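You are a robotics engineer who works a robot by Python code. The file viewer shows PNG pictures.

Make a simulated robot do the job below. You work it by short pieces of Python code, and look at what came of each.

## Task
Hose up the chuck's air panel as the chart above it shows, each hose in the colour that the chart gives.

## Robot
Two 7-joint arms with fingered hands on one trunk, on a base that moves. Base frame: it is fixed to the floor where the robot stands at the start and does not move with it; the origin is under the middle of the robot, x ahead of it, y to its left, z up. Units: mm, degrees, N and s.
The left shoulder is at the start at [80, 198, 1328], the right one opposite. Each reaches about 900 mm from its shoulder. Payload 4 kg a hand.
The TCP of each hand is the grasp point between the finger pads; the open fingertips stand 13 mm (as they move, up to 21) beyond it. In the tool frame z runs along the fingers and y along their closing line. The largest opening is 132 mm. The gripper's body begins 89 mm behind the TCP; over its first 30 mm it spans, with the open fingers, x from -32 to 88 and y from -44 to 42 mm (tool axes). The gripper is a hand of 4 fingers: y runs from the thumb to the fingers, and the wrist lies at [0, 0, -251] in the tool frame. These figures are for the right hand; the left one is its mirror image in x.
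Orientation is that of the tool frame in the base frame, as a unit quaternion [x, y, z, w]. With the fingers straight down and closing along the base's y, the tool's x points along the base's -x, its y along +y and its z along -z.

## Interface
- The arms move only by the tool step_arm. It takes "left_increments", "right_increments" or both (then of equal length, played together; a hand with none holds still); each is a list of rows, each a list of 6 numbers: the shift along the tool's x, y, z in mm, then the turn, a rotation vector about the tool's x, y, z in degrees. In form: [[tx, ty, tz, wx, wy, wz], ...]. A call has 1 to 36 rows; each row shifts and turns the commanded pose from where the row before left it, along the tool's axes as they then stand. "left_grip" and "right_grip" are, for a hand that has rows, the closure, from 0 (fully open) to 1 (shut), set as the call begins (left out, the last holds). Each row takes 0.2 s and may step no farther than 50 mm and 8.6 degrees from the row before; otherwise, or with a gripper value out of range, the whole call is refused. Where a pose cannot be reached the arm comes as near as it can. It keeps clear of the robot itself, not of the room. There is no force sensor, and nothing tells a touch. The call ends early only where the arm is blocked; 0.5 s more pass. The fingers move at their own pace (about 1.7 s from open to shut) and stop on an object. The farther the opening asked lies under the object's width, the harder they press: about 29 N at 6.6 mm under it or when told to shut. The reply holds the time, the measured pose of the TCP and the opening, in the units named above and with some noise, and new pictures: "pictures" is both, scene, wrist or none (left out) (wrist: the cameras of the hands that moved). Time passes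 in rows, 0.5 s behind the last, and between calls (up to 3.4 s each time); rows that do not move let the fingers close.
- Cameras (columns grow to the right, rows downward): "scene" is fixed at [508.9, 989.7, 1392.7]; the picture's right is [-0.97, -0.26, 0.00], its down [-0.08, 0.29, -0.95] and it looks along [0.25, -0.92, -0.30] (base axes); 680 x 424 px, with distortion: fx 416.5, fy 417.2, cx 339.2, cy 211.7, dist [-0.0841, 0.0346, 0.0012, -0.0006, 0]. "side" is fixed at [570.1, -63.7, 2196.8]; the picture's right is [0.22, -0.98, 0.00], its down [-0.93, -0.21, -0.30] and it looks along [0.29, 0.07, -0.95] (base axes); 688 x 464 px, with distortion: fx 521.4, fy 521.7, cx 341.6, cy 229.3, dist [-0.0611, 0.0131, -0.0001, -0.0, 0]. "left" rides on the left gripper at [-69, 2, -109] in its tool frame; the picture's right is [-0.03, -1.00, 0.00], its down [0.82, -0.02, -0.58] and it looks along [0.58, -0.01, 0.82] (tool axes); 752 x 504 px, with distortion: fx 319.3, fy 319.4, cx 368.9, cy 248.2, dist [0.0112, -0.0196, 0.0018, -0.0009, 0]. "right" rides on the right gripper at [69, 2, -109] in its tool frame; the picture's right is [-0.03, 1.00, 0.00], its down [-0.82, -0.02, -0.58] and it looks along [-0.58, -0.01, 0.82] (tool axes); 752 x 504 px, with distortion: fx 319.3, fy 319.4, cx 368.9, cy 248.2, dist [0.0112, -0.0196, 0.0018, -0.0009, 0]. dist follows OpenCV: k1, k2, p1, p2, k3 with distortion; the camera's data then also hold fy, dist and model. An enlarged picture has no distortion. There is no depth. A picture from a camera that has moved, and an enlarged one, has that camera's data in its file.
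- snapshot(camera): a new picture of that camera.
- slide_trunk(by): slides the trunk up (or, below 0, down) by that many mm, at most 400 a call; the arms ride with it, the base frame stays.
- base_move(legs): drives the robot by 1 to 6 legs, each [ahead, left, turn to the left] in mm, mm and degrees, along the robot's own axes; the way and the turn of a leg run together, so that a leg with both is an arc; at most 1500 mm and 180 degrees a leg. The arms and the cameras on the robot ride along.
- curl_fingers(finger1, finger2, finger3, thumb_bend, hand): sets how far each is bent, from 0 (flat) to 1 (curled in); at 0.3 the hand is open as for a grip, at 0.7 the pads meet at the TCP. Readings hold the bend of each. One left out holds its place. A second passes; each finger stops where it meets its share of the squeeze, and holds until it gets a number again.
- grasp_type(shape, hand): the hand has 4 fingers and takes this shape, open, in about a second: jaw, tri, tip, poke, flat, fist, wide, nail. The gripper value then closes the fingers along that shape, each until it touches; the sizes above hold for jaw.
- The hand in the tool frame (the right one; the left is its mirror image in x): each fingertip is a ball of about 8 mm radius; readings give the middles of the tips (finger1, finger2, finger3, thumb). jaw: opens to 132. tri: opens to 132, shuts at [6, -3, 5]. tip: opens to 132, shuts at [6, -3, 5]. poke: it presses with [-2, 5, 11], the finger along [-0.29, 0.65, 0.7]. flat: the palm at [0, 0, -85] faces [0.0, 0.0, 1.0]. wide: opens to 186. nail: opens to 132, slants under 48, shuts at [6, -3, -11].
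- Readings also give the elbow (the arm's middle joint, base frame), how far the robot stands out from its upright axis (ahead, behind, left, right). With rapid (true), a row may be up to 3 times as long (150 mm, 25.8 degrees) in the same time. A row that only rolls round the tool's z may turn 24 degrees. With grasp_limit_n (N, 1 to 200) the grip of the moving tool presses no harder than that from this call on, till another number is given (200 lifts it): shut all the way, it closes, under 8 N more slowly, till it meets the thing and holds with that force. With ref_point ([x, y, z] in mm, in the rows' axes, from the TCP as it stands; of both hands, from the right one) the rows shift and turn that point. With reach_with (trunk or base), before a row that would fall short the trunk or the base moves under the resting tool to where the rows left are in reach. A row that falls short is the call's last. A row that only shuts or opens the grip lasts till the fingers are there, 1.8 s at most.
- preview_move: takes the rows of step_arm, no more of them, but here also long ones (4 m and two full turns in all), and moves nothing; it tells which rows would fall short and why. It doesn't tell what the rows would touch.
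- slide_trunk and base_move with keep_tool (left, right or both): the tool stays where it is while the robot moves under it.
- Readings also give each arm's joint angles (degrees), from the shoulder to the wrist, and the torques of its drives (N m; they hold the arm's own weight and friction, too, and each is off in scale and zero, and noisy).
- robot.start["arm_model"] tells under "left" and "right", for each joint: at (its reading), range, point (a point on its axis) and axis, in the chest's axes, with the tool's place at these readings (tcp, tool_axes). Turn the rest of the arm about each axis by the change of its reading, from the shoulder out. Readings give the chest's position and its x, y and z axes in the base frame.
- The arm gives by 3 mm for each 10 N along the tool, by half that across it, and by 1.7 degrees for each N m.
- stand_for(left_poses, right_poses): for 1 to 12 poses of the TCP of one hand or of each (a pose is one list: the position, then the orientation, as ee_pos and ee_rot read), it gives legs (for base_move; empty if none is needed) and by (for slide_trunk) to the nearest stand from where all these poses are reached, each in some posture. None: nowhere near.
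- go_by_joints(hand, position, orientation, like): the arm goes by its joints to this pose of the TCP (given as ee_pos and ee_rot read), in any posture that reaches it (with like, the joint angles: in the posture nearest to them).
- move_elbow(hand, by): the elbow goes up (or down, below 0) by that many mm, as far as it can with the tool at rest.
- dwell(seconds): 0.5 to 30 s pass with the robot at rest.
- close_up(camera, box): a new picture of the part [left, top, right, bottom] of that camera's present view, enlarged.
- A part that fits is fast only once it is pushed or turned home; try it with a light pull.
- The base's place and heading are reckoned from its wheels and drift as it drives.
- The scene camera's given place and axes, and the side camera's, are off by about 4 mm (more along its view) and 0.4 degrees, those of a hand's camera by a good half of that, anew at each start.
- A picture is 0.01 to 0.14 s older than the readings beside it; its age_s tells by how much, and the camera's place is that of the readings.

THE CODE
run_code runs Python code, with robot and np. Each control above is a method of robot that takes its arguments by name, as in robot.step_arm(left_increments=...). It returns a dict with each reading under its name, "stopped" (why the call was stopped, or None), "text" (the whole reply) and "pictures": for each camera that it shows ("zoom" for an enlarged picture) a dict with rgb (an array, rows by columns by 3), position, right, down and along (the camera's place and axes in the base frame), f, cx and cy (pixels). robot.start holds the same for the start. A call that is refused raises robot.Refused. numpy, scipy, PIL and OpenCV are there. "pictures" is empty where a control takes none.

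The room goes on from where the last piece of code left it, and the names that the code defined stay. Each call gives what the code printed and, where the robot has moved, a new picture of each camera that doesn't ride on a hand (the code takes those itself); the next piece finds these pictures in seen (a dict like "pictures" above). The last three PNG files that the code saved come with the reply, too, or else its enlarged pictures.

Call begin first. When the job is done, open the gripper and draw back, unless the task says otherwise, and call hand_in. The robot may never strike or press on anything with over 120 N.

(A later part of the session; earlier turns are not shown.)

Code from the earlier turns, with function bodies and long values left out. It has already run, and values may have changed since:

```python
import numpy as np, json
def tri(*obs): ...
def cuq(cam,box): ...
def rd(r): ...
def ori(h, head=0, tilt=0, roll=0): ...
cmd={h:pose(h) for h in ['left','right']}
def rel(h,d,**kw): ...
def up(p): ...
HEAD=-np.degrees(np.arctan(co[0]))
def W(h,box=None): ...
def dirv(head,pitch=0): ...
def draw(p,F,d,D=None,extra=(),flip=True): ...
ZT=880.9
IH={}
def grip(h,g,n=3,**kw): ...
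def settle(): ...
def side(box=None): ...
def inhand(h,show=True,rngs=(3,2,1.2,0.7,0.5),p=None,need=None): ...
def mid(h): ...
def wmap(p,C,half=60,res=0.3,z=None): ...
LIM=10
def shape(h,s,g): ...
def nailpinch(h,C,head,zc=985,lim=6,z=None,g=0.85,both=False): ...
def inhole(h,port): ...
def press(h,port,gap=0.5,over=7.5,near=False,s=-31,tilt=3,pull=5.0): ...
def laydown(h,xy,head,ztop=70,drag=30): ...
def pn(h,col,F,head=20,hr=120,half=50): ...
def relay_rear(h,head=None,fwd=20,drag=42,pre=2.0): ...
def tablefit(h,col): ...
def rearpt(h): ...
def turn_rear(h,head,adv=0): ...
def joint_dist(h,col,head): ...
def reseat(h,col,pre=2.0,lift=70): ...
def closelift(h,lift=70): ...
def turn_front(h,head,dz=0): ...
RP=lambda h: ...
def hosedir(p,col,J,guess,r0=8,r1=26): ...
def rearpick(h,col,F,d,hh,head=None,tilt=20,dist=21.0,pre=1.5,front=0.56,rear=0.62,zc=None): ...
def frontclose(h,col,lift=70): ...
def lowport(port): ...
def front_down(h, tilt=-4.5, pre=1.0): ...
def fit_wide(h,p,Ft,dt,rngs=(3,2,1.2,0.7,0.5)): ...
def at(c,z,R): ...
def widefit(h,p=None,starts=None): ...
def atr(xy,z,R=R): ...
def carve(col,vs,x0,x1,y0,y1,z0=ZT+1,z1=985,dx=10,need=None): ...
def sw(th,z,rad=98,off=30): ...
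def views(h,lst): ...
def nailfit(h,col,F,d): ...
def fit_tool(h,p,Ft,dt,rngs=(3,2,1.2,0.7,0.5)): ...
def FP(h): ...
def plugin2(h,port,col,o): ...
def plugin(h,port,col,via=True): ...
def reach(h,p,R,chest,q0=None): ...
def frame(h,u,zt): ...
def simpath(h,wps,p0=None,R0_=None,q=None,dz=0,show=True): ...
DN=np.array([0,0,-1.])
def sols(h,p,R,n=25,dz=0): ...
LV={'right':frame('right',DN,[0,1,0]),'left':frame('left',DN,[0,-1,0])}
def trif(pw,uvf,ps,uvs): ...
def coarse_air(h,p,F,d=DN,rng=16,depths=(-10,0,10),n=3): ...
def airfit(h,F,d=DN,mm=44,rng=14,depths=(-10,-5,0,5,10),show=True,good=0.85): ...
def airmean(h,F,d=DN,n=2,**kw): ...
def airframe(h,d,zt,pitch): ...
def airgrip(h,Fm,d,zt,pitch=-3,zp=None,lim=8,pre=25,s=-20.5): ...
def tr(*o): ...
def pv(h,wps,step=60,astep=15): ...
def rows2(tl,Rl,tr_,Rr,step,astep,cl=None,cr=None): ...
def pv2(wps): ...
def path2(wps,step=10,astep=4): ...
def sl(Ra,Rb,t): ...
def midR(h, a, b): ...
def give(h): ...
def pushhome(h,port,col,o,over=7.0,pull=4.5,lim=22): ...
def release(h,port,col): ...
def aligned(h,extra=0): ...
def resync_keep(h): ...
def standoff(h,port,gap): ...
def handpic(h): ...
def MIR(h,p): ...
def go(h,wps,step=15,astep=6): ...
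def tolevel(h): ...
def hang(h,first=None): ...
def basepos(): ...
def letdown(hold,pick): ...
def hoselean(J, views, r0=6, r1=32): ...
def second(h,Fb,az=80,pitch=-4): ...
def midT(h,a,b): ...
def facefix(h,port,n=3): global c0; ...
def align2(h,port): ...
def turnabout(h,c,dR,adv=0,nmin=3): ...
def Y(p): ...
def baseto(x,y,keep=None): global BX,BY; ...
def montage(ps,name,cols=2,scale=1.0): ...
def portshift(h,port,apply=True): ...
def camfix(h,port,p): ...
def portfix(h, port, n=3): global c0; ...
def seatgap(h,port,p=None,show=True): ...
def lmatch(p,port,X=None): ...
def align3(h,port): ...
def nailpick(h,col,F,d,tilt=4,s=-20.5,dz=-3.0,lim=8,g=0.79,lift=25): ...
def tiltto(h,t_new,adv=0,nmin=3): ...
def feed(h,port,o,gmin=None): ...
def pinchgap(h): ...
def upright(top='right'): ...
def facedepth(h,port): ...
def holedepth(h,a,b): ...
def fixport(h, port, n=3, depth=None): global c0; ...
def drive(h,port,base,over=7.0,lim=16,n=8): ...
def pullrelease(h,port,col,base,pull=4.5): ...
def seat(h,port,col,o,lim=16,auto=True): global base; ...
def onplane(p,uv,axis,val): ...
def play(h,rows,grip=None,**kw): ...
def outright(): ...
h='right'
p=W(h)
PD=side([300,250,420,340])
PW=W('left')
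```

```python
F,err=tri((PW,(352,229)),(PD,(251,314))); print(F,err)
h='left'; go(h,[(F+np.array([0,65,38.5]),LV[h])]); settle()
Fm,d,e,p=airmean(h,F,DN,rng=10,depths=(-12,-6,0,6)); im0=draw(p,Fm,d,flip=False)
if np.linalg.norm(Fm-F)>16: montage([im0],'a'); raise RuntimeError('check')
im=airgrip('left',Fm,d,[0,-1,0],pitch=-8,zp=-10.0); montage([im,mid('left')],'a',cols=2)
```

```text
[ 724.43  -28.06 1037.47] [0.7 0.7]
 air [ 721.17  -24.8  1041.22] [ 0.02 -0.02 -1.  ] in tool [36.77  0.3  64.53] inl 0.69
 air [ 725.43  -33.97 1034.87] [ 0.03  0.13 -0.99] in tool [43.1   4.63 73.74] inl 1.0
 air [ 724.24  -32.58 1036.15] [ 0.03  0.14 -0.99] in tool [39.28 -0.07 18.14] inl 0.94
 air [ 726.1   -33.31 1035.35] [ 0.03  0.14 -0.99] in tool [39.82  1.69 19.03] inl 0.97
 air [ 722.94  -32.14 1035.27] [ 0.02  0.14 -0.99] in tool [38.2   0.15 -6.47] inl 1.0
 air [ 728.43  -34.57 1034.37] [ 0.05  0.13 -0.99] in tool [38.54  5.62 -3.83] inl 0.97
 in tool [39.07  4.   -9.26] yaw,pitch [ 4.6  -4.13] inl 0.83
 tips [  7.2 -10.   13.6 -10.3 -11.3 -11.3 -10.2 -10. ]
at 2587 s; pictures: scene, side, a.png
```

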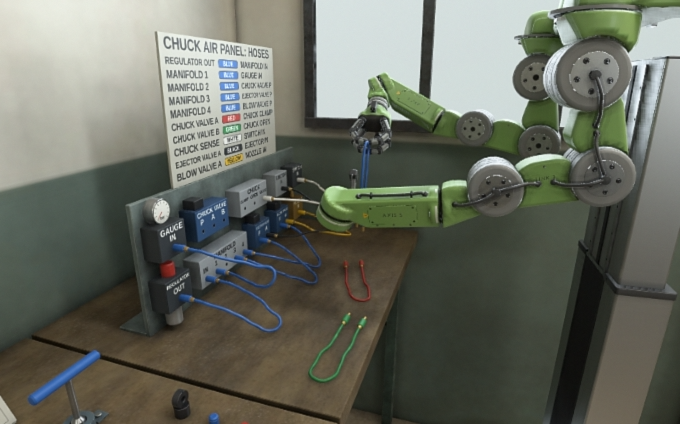

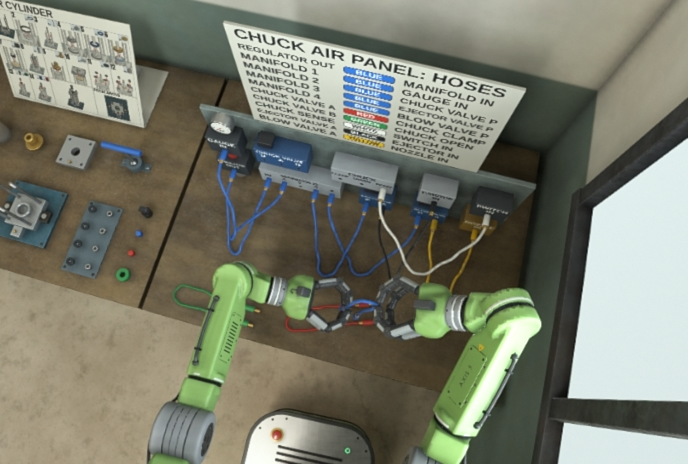

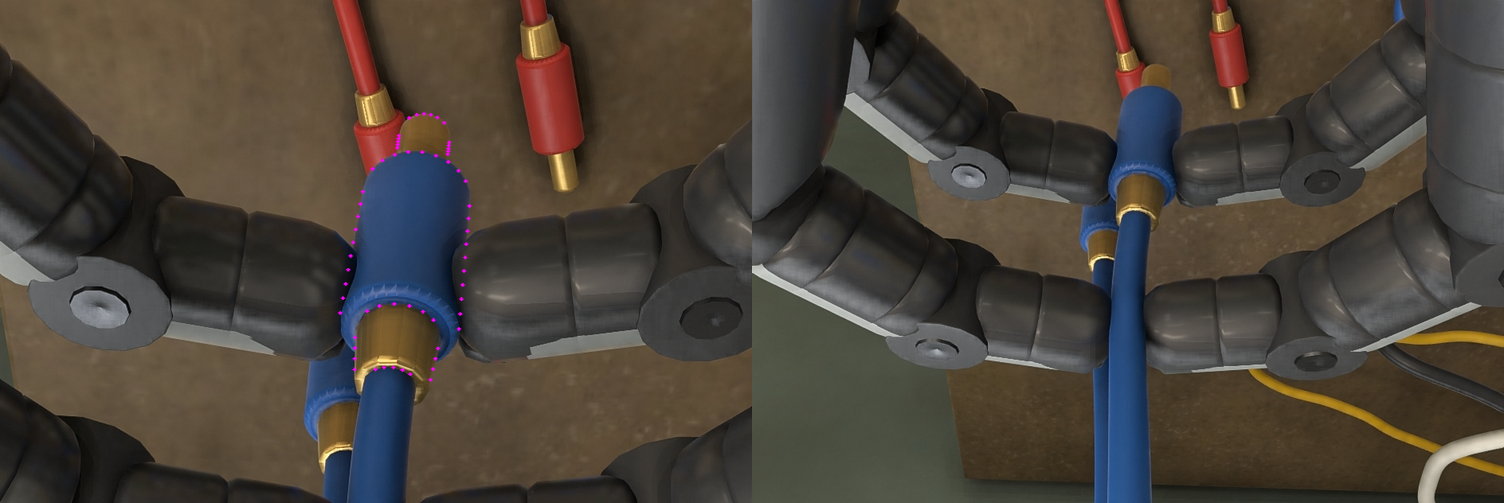

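```python
letdown('right','left')
go('left',[(MIR('left',[900,35,1240]),midR('left',30,0))],step=8,astep=4); rd(robot.dwell(seconds=15)); inhand('left')
PS=cuq('scene',[280,130,460,310]); PD=side([230,220,410,360])
montage([PS['rgb'],PD['rgb']],'a',cols=2)
```

```text
in tool [39.09  3.94 -8.54] yaw,pitch [ 4.03 -6.97] inl 0.7
 in tool [38.81  3.93 -8.92] yaw,pitch [ 3.57 -6.18] inl 0.8
at 2629 s; pictures: scene, side, a.png
```

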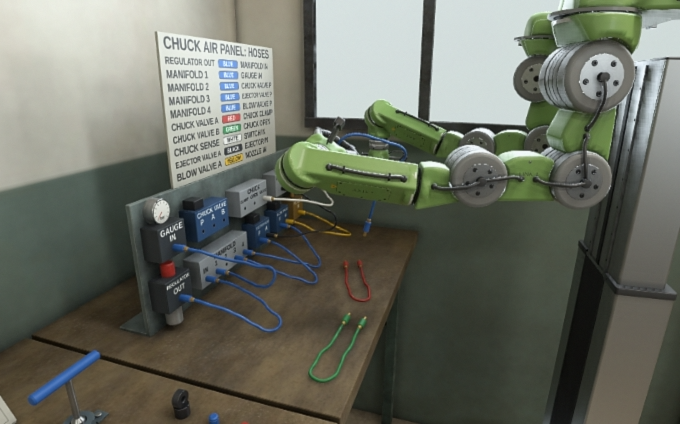

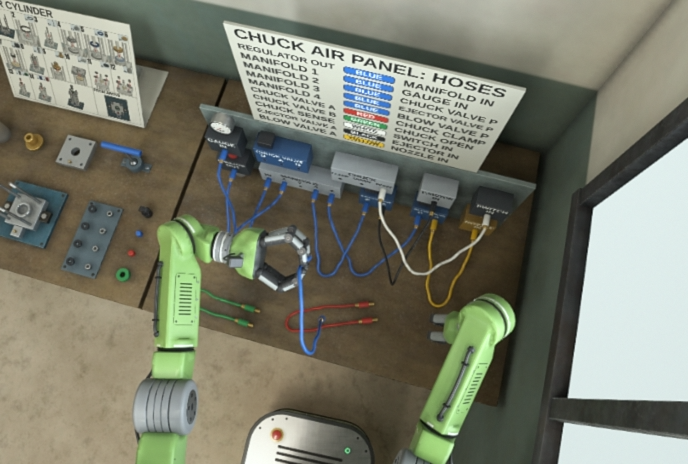

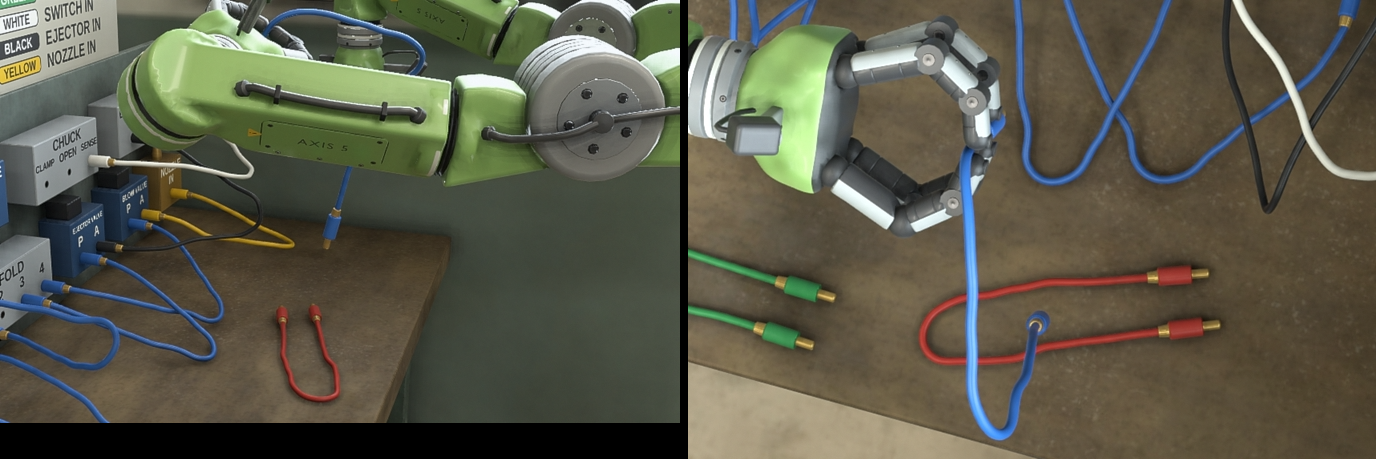

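```python
Fb,err=tri((PS,(329,238)),(PD,(351,320))); print(Fb,err,cmd['left'][0])
go('right',[([735,-340,1010],ori('right',0,2))]); shape('right','jaw',0.78); print(outright())
h='left'
go(h,[([765,-190,1240],midR(h,30,0))],step=6); rd(robot.dwell(seconds=5))
go(h,[([760,-190,1105],midR(h,30,0))],step=5); settle(); ims=[cuq('scene',[300,130,460,290])['rgb'],side([330,230,510,410])['rgb']]
go(h,[([748,-150,1060],midR(h,50,15)),([750,-85,1025],midR(h,80,42)),([765,-10,1000],ori(h,15,6))],step=6,astep=3); settle(); inhand(h)
ims+=[cuq('scene',[300,150,460,310])['rgb'],side([330,230,510,410])['rgb']]; montage(ims,'a',cols=2)
```

```text
[ 702.26   12.2  1031.34] [0.6 0.6] [ 771.   35. 1240.]
-397.9
 in tool [39.61  3.87 -8.19] yaw,pitch [ 3.82 -5.89] inl 0.81
at 2666 s; pictures: scene, side, a.png
```

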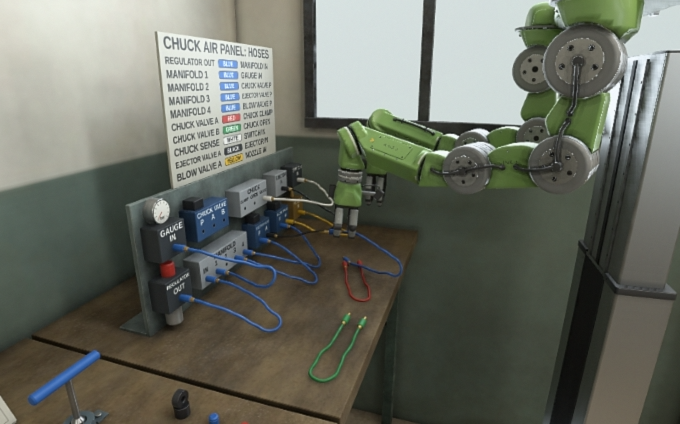

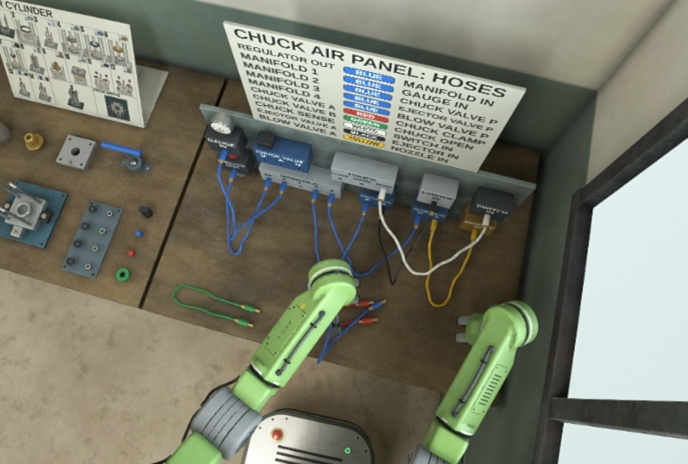

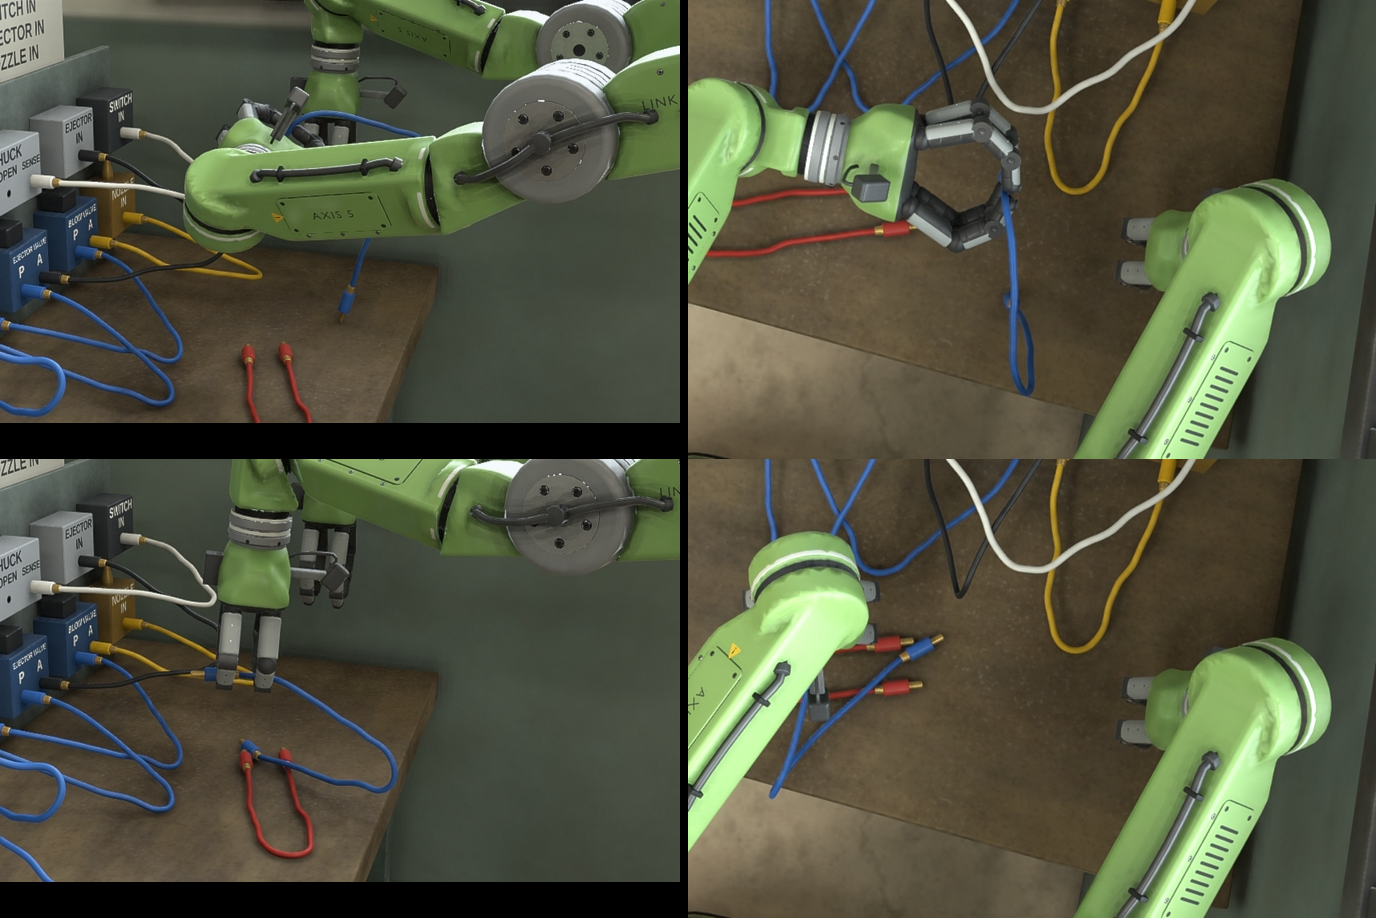

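```python
go(h,[([765,-10,1080],midR(h,95,60)),([765,10,1160],midR(h,70,28)),([771,25,1215],midR(h,42,8)),([775,30,1240],midR(h,28,0))],step=6,astep=3)
go('right',[([725,-290,1040],ori('right',0,0))]); shape('right','nail',0.72); rd(robot.dwell(seconds=15)); inhand('left')
PS=cuq('scene',[280,130,460,310]); PD=side([230,220,410,360])
montage([PS['rgb'],PD['rgb']],'a',cols=2)
```

```text
in tool [38.9   3.59 -8.62] yaw,pitch [ 2.73 -6.43] inl 0.84
at 2698 s; pictures: scene, side, a.png
```

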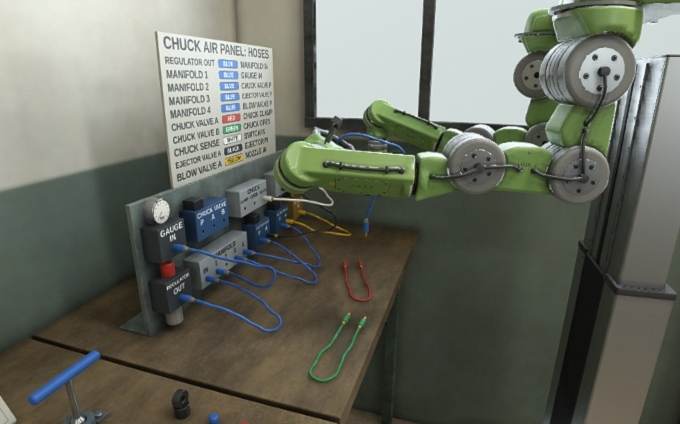

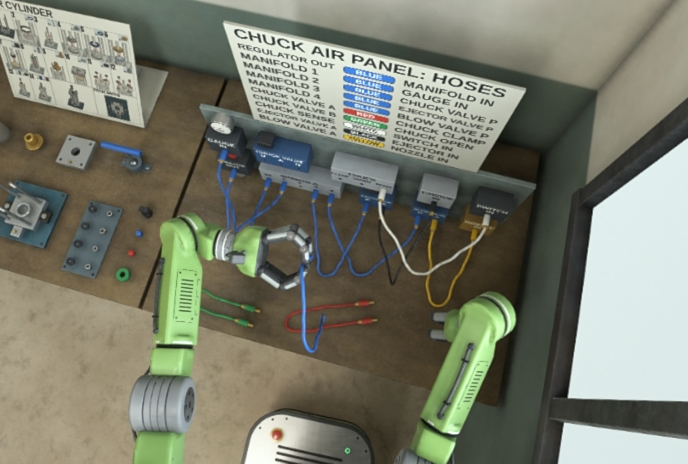

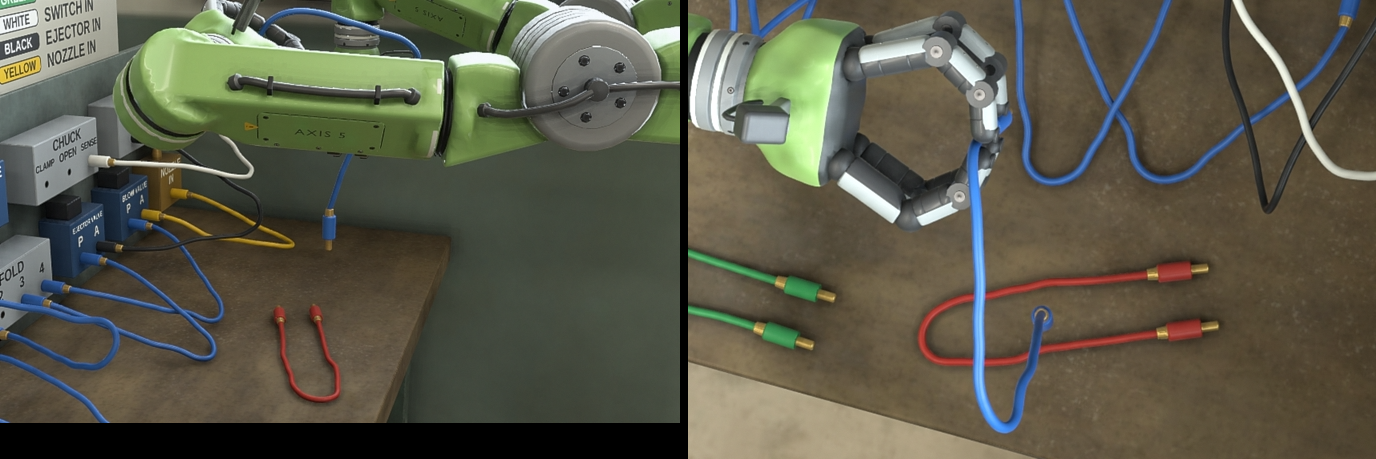

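```python
Fb,err=tri((PS,(329,239)),(PD,(354,319))); print(Fb,err,LIM)
Fb=Fb+[-2,-7,-3]
def second(h,Fb,az=80,pitch=-4,sh='nail',g=0.72):
    s=1 if h=='left' else -1; zt=dirv(-s*az); R=airframe(h,DN,zt,pitch); t=Fb+[0,0,38.5]
    go(h,[(MIR(h,[860,190,1050]),ori(h,0,0)),(t-100*zt+[30,0,-5],airframe(h,DN,dirv(-s*78),-1)),(t-55*zt,R)]); shape(h,sh,g); rd(robot.dwell(seconds=6))
    Fm,d,e,p=airmean(h,Fb,DN,rng=22,depths=(-15,-8,0,8,15)); return Fm,d,zt,p
Fm,d,zt,p=second('right',Fb,sh='jaw',g=0.75); print(outright())
im=airgrip('right',Fm,d,zt,pitch=-5,zp=4.3,pre=0,lim=LIM); montage([im,mid('right')],'a',cols=2)
```

```text
[ 703.08   10.39 1029.55] [1.1 1.1] 10
 air [ 699.65    3.16 1025.18] [-0. -0. -1.] in tool [38.67 -0.74 57.14] inl 0.98
 air [ 699.68    3.28 1025.08] [-0. -0. -1.] in tool [38.78 -0.74 57.26] inl 0.98
-347.9
 air [ 700.79    3.27 1025.27] [-0. -0. -1.] in tool [40.97  1.11  6.85] inl 1.0
 air [ 700.86    3.36 1025.27] [ 0.  0. -1.] in tool [40.96  1.17  6.94] inl 0.97
 in tool [39.09  0.3   0.83] yaw,pitch [-1.97 13.1 ] inl 0.84
 tips [  6.4   5.5  13.8   4.2 -11.5   5.   -5.1   4.9]
at 2723 s; pictures: scene, side, a.png
```

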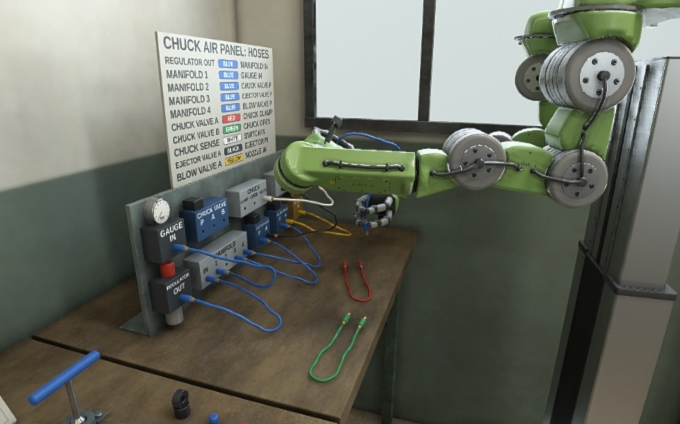

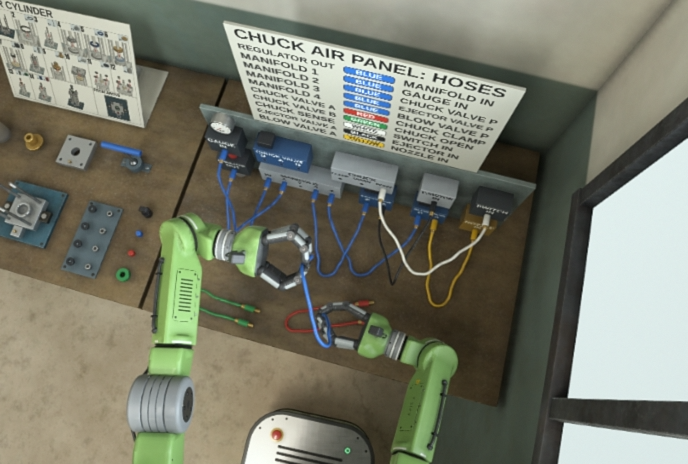

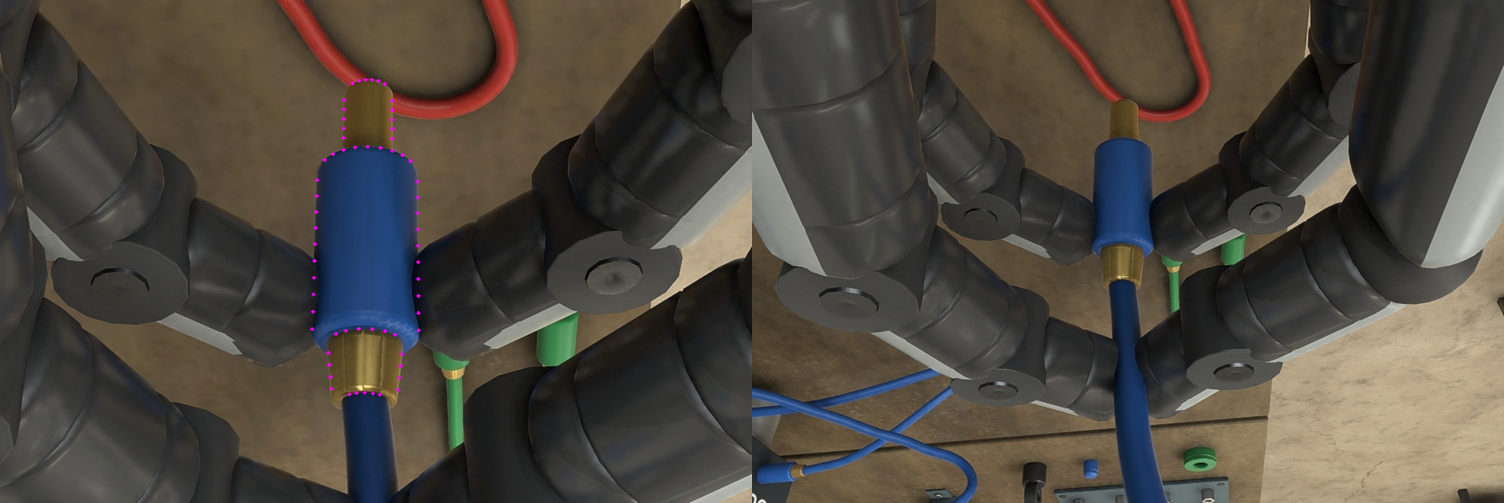

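```python
h='right'; grip(h,0.88,3); grip(h,0.72,4,grasp_limit_n=200); rel(h,-45*zt,step=6); rd(robot.dwell(seconds=20))
Fm,d,e,p=airmean(h,Fm,DN,rng=18,depths=(-10,-5,0,5,10))
im=airgrip(h,Fm,d,zt,pitch=-17,zp=4.3,pre=0,lim=LIM); montage([im,mid('right')],'a',cols=2)
```

```text
air [ 699.82    4.39 1023.58] [-0. -0. -1.] in tool [36.04 -0.95 52.21] inl 1.0
 air [ 699.79    4.44 1023.54] [-0. -0. -1.] in tool [36.08 -0.99 52.26] inl 1.0
 air [ 699.83    3.77 1023.97] [ 0.  0. -1.] in tool [40.61 -0.42 11.61] inl 0.89
 air [ 699.8     3.87 1024.08] [-0. -0. -1.] in tool [40.5  -0.44 11.65] inl 0.89
 in tool [37.38  0.31  8.77] yaw,pitch [  1.18 -18.34] inl 0.73
 tips [  6.1   7.   11.8   4.9 -12.6   4.6  -3.4   6.6]
at 2755 s; pictures: scene, side, a.png
```

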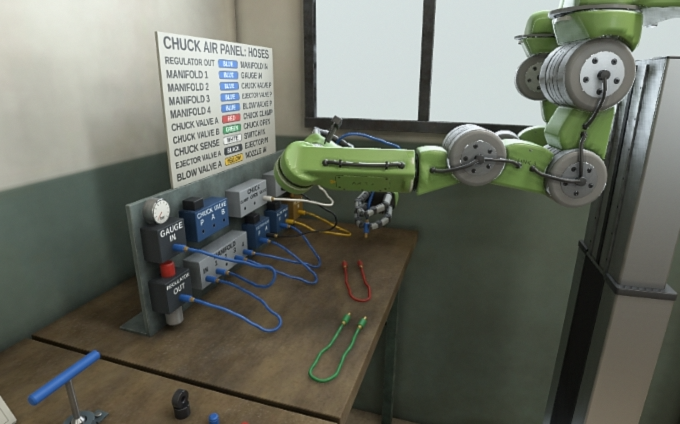

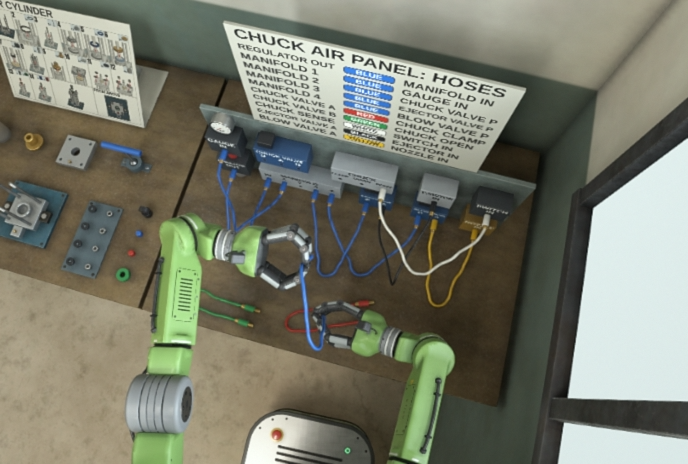

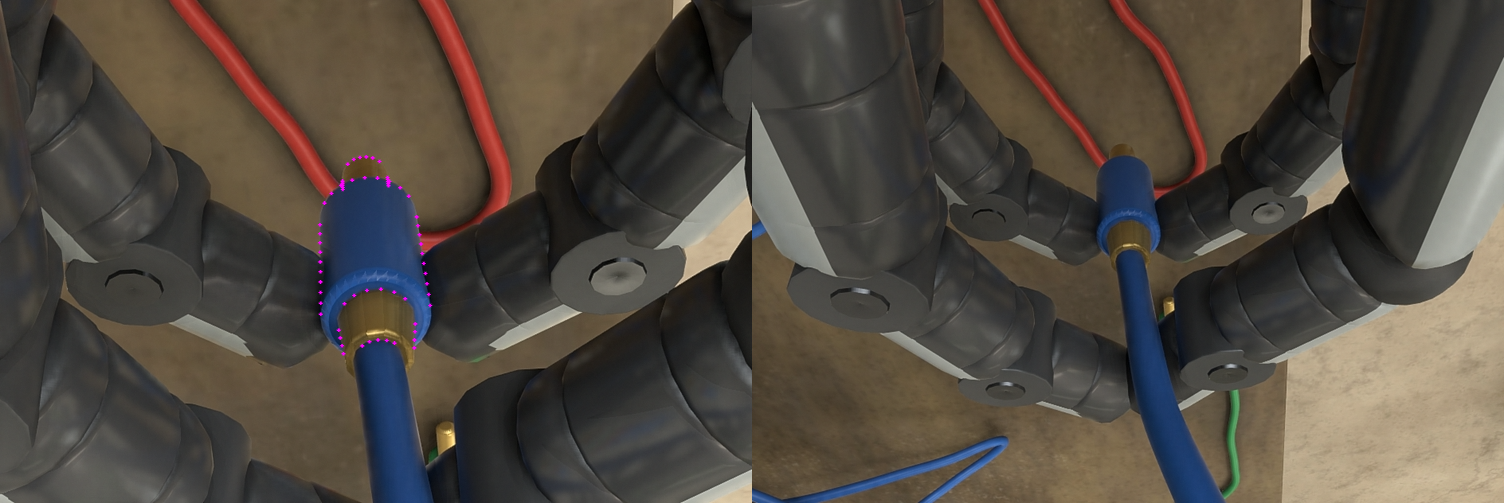

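```python
montage(upright('left'),'a'); print(pinchgap('right'))
```

```text
in tool [38.55  3.71 -8.49] yaw,pitch [ 3.19 -7.78] inl 0.81
 in tool [38.02  0.26  9.48] yaw,pitch [  0.97 -19.29] inl 0.66
 in tool [38.89  3.77 -8.4 ] yaw,pitch [ 3.47 -6.99] inl 0.75
 in tool [38.06  0.16  8.76] yaw,pitch [  0.6  -17.81] inl 0.69
 in tool [38.32  3.8  -9.03] yaw,pitch [ 4.05 -6.48] inl 0.77
 in tool [38.    0.13  8.11] yaw,pitch [  0.67 -16.3 ] inl 0.75
 in tool [38.95  3.88 -8.6 ] yaw,pitch [ 4.63 -5.5 ] inl 0.73
 in tool [37.83 -0.02  7.22] yaw,pitch [  0.48 -14.7 ] inl 0.84
24.4
at 2766 s; pictures: scene, side, a.png
```

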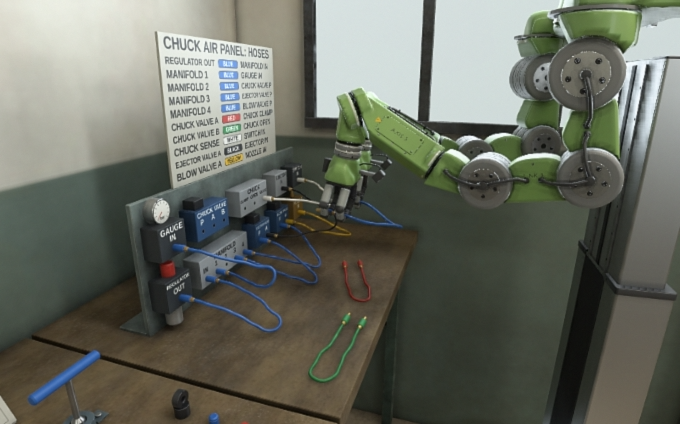

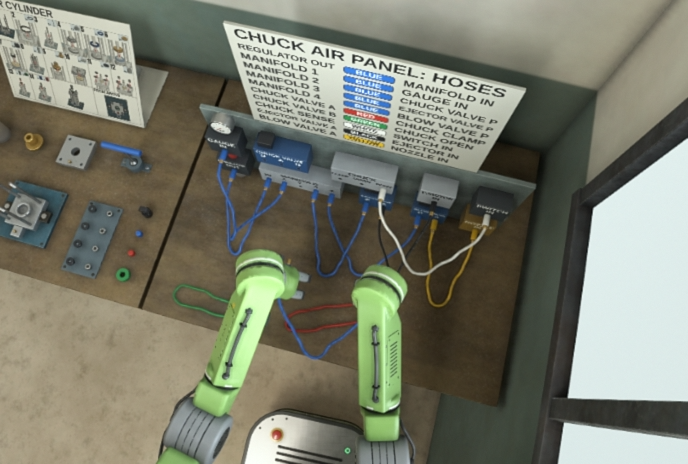

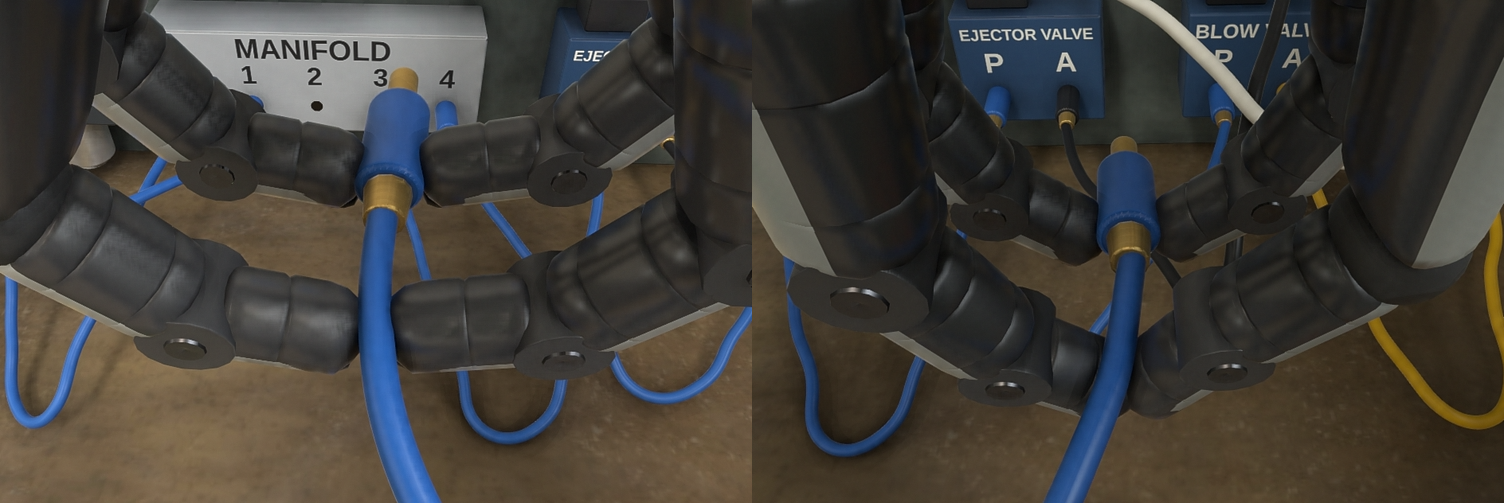

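```python
wps=[(Y([880,105,1112]),ori('left',HEAD,8,-10),Y([885,-85,1050]),ori('right',HEAD,14))]
if not pv2(wps): raise RuntimeError('pv')
path2(wps); baseto(220,205); baseto(348,205); print(cmd['left'][0],cmd['right'][0])
h='right'; inhand(h); t,R=standoff(h,'M2',45); go(h,[(t+[-15,0,40],R),(t+[0,0,14],R)],step=10,astep=4); settle(); inhand(h); portshift(h,'M2')
montage([up(W(h)),up(W('left'))],'a',cols=2)
```

```text
base [221.3 197.9  -0.1] None
base [345.5 204.5  -0.2] None
[ 878.1  315.  1114.6] [ 884.9  122.2 1051.5]
 in tool [37.74 -0.16  7.43] yaw,pitch [ -0.42 -15.34] inl 0.83
 in tool [40.52  2.57 13.73] yaw,pitch [  4.46 -19.17] inl 0.23
 port shift lat -5.8 up -1.8 match 0.98
at 2776 s; pictures: scene, side, a.png
```

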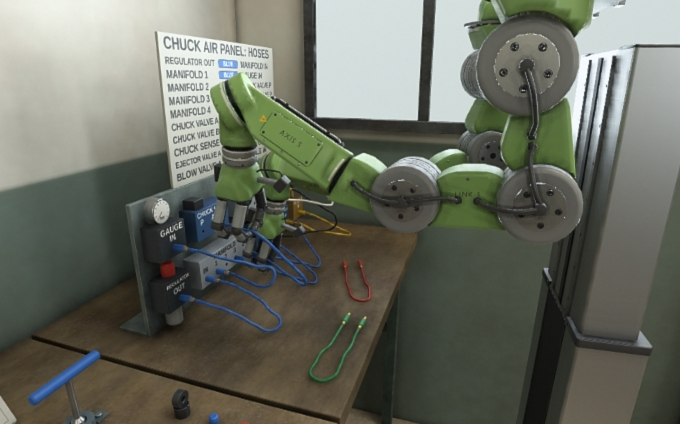

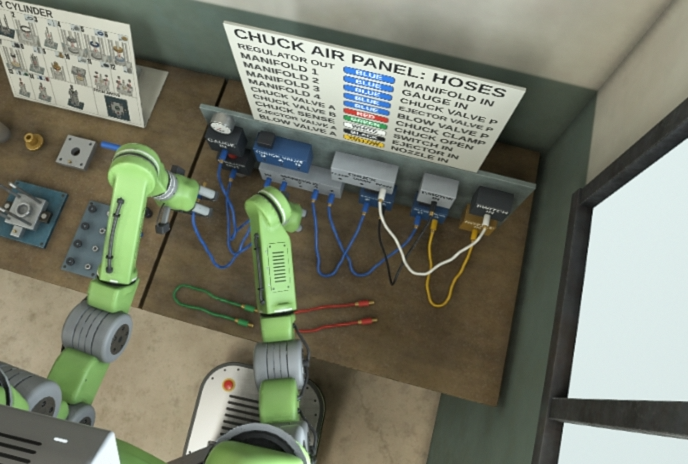

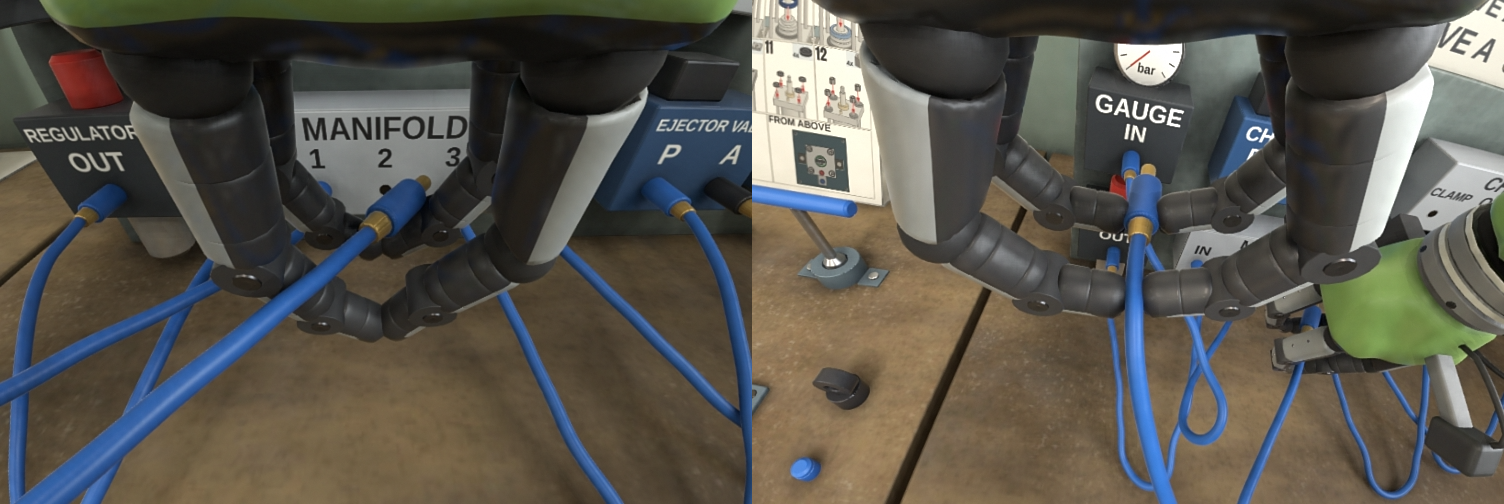

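```python
go('right',[(cmd['right'][0]+[-30,-5,45],None),([870,115,1060],ori('right',0,10))],step=8)
baseto(216,205)
grip('right',0.6,5,grasp_limit_n=200); rd(robot.dwell(seconds=1))
go('right',[(cmd['right'][0]+[25,-40,35],None),(MIR('right',[850,290,1070]),ori('right',0,4))],step=10)
h='left'; go(h,[(MIR(h,[885,85,1140]),midR(h,95,55)),(MIR(h,[890,60,1185]),midR(h,70,28)),(MIR(h,[900,40,1220]),midR(h,42,8)),(MIR(h,[905,30,1240]),midR(h,28,0))],step=6,astep=3)
rd(robot.dwell(seconds=18)); inhand('left')
PS=cuq('scene',[260,150,440,330]); PD=side([160,200,340,340])
montage([PS['rgb'],PD['rgb']],'a',cols=2)
```

```text
base [219.5 207.7   0.5] None
 in tool [38.82  3.27 -8.38] yaw,pitch [ 2.27 -6.62] inl 0.78
at 2817 s; pictures: scene, side, a.png
```

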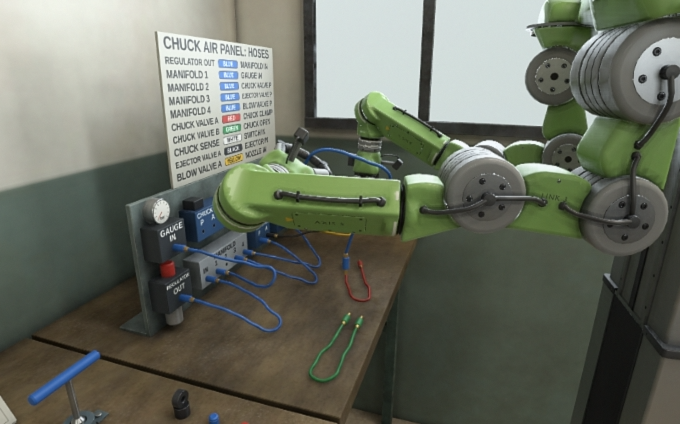

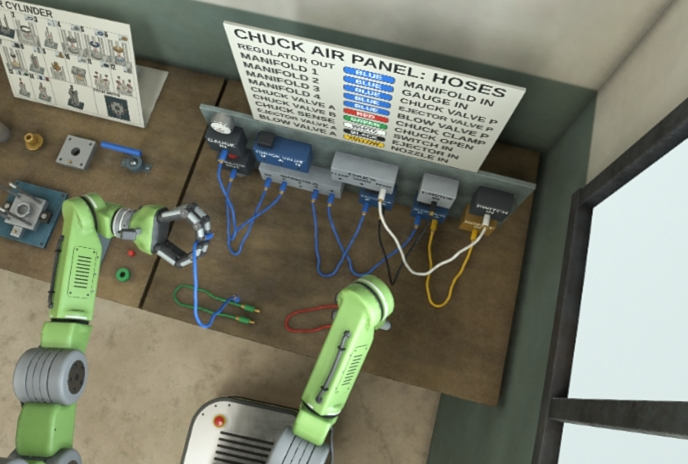

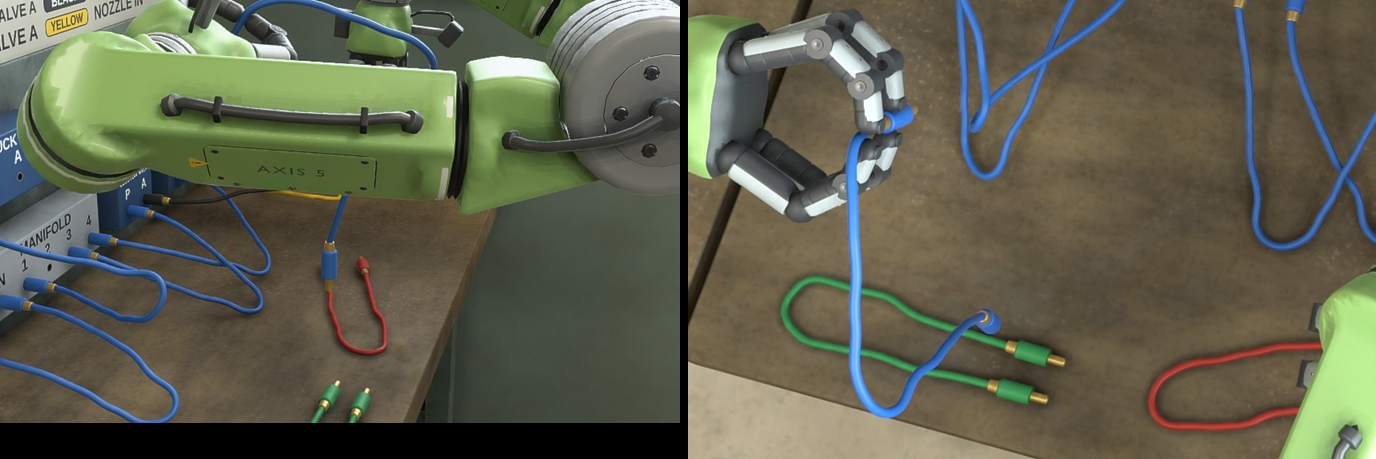

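```python
Fb,err=tri((PS,(329,279)),(PD,(303,323))); print(Fb,err)
Fb=Fb+[-1,-10,-5]; h='right'; IH[h]=(np.array([-38.,0,8]),np.array([-1.,0,0]))
Fm,d,zt,p=second('right',Fb,sh='jaw',g=0.75)
im=airgrip(h,Fm,d,zt,pitch=-15,zp=5.6,pre=0,lim=LIM); Ft,dt=IH[h]; print('pinch z',Ft[2]-(abs(Ft[0])-18)*dt[2]/abs(dt[0])); montage([im,mid('right')],'a',cols=2)
```

```text
[ 704.68  213.19 1016.98] [0.7 0.7]
 air [ 702.88  201.18 1014.72] [ 0. -0. -1.] in tool [32.87  1.72 56.18] inl 1.0
 air [ 702.87  201.24 1014.66] [ 0. -0. -1.] in tool [32.9   1.71 56.26] inl 1.0
 air [ 703.32  202.81 1013.37] [-0.01 -0.01 -1.  ] in tool [39.3   2.25 12.26] inl 0.98
 air [ 703.42  202.76 1014.1 ] [ 0.  0. -1.] in tool [38.62  2.35 12.02] inl 0.95
 in tool [31.55  4.38 -6.36] yaw,pitch [-2.15 14.22] inl 0.41
 tips [ 7.7  7.1  8.2  2.8 -6.9  3.1 -1.5  6.3]
pinch z -2.9278836671217827
at 2840 s; pictures: scene, side, a.png
```

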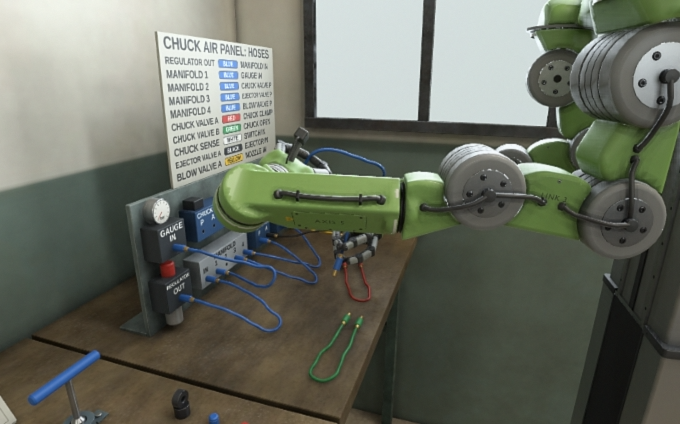

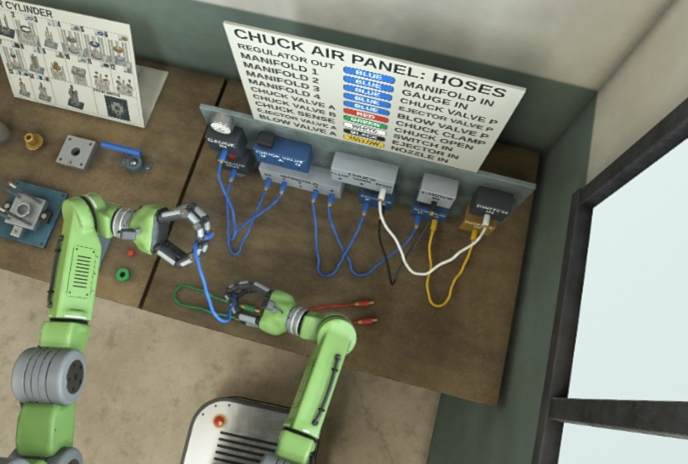

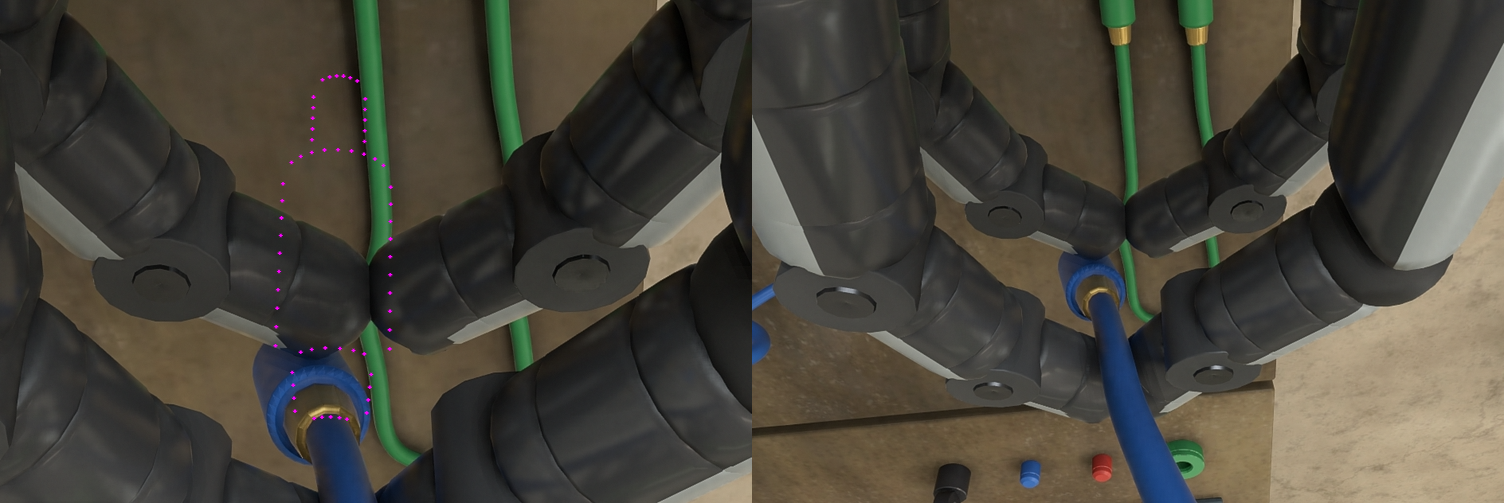

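```python
def pinchz(h):
    Ft,dt=IH[h]; return Ft[2]-(abs(Ft[0])-18)*dt[2]/abs(dt[0])
def retake(h,Fm,zt,pitch,zp,lim,g=0.72):
    grip(h,0.88,3); grip(h,g,4,grasp_limit_n=200); rel(h,-45*zt,step=6); rd(robot.dwell(seconds=22))
    Fm,d,e,p=airmean(h,Fm,DN,rng=18,depths=(-10,-5,0,5,10))
    im=airgrip(h,Fm,d,zt,pitch=pitch,zp=zp,pre=0,lim=lim); print('pinch z',pinchz(h),pinchgap(h)); return Fm,im
Fm,im=retake(h,Fm,zt,-16,4.4,LIM); montage([im,mid('right')],'a',cols=2)
```

```text
air [ 686.76  169.32 1038.94] [-0.13  0.2  -0.97] in tool [ 10.18 -11.93  13.69] inl 0.28
 air [ 698.43  192.39 1014.42] [ 0.13  0.04 -0.99] in tool [27.51 -4.56 43.94] inl 0.31
Traceback (most recent call last):
  File "code291", line 7, in <module>
    Fm,im=retake(h,Fm,zt,-16,4.4,LIM); montage([im,mid('right')],'a',cols=2)
          ~~~~~~^^^^^^^^^^^^^^^^^^^^^
  File "code291", line 5, in retake
    Fm,d,e,p=airmean(h,Fm,DN,rng=18,depths=(-10,-5,0,5,10))
             ~~~~~~~^^^^^^^^^^^^^^^^^^^^^^^^^^^^^^^^^^^^^^^
  File "code163", line 20, in airmean
    if not Fs: montage([draw(p,F1,d1,flip=False)],'a',cols=1); raise RuntimeError('no fit in the air')
                                                               ^^^^^^^^^^^^^^^^^^^^^^^^^^^^^^^^^^^^^^^
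RuntimeError: no fit in the air
at 2868 s; pictures: scene, side, a.png
```

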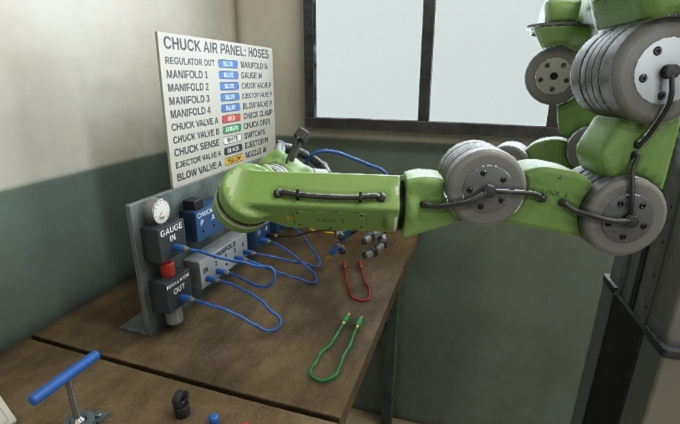

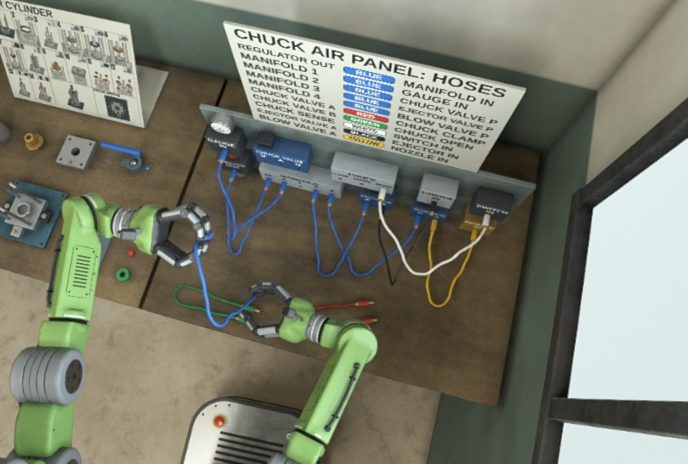

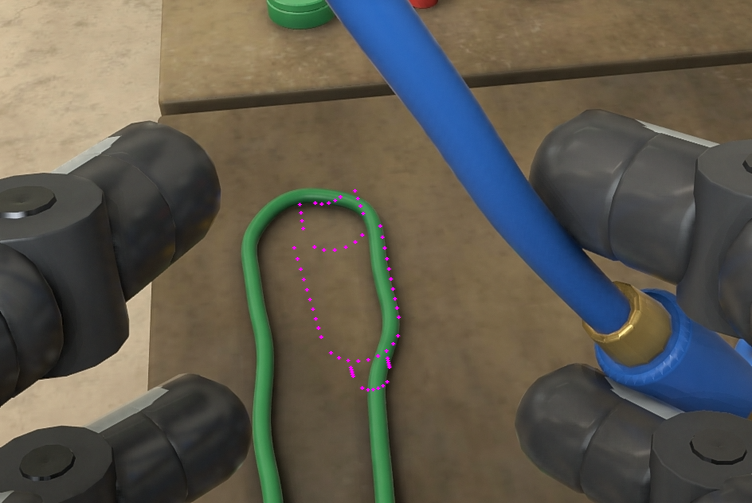

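```python
grip(h,0.5,5); rel(h,[30,0,0],step=4); rel(h,-30*zt+[0,0,-5],step=5); rd(robot.dwell(seconds=20)); grip(h,0.75,4)
PS=cuq('scene',[290,200,400,300]); PD=side([190,250,300,340]); montage([PS['rgb'],PD['rgb'],W(h)['rgb']],'a',cols=3)
```

```text
at 2896 s; pictures: scene, side, a.png
```

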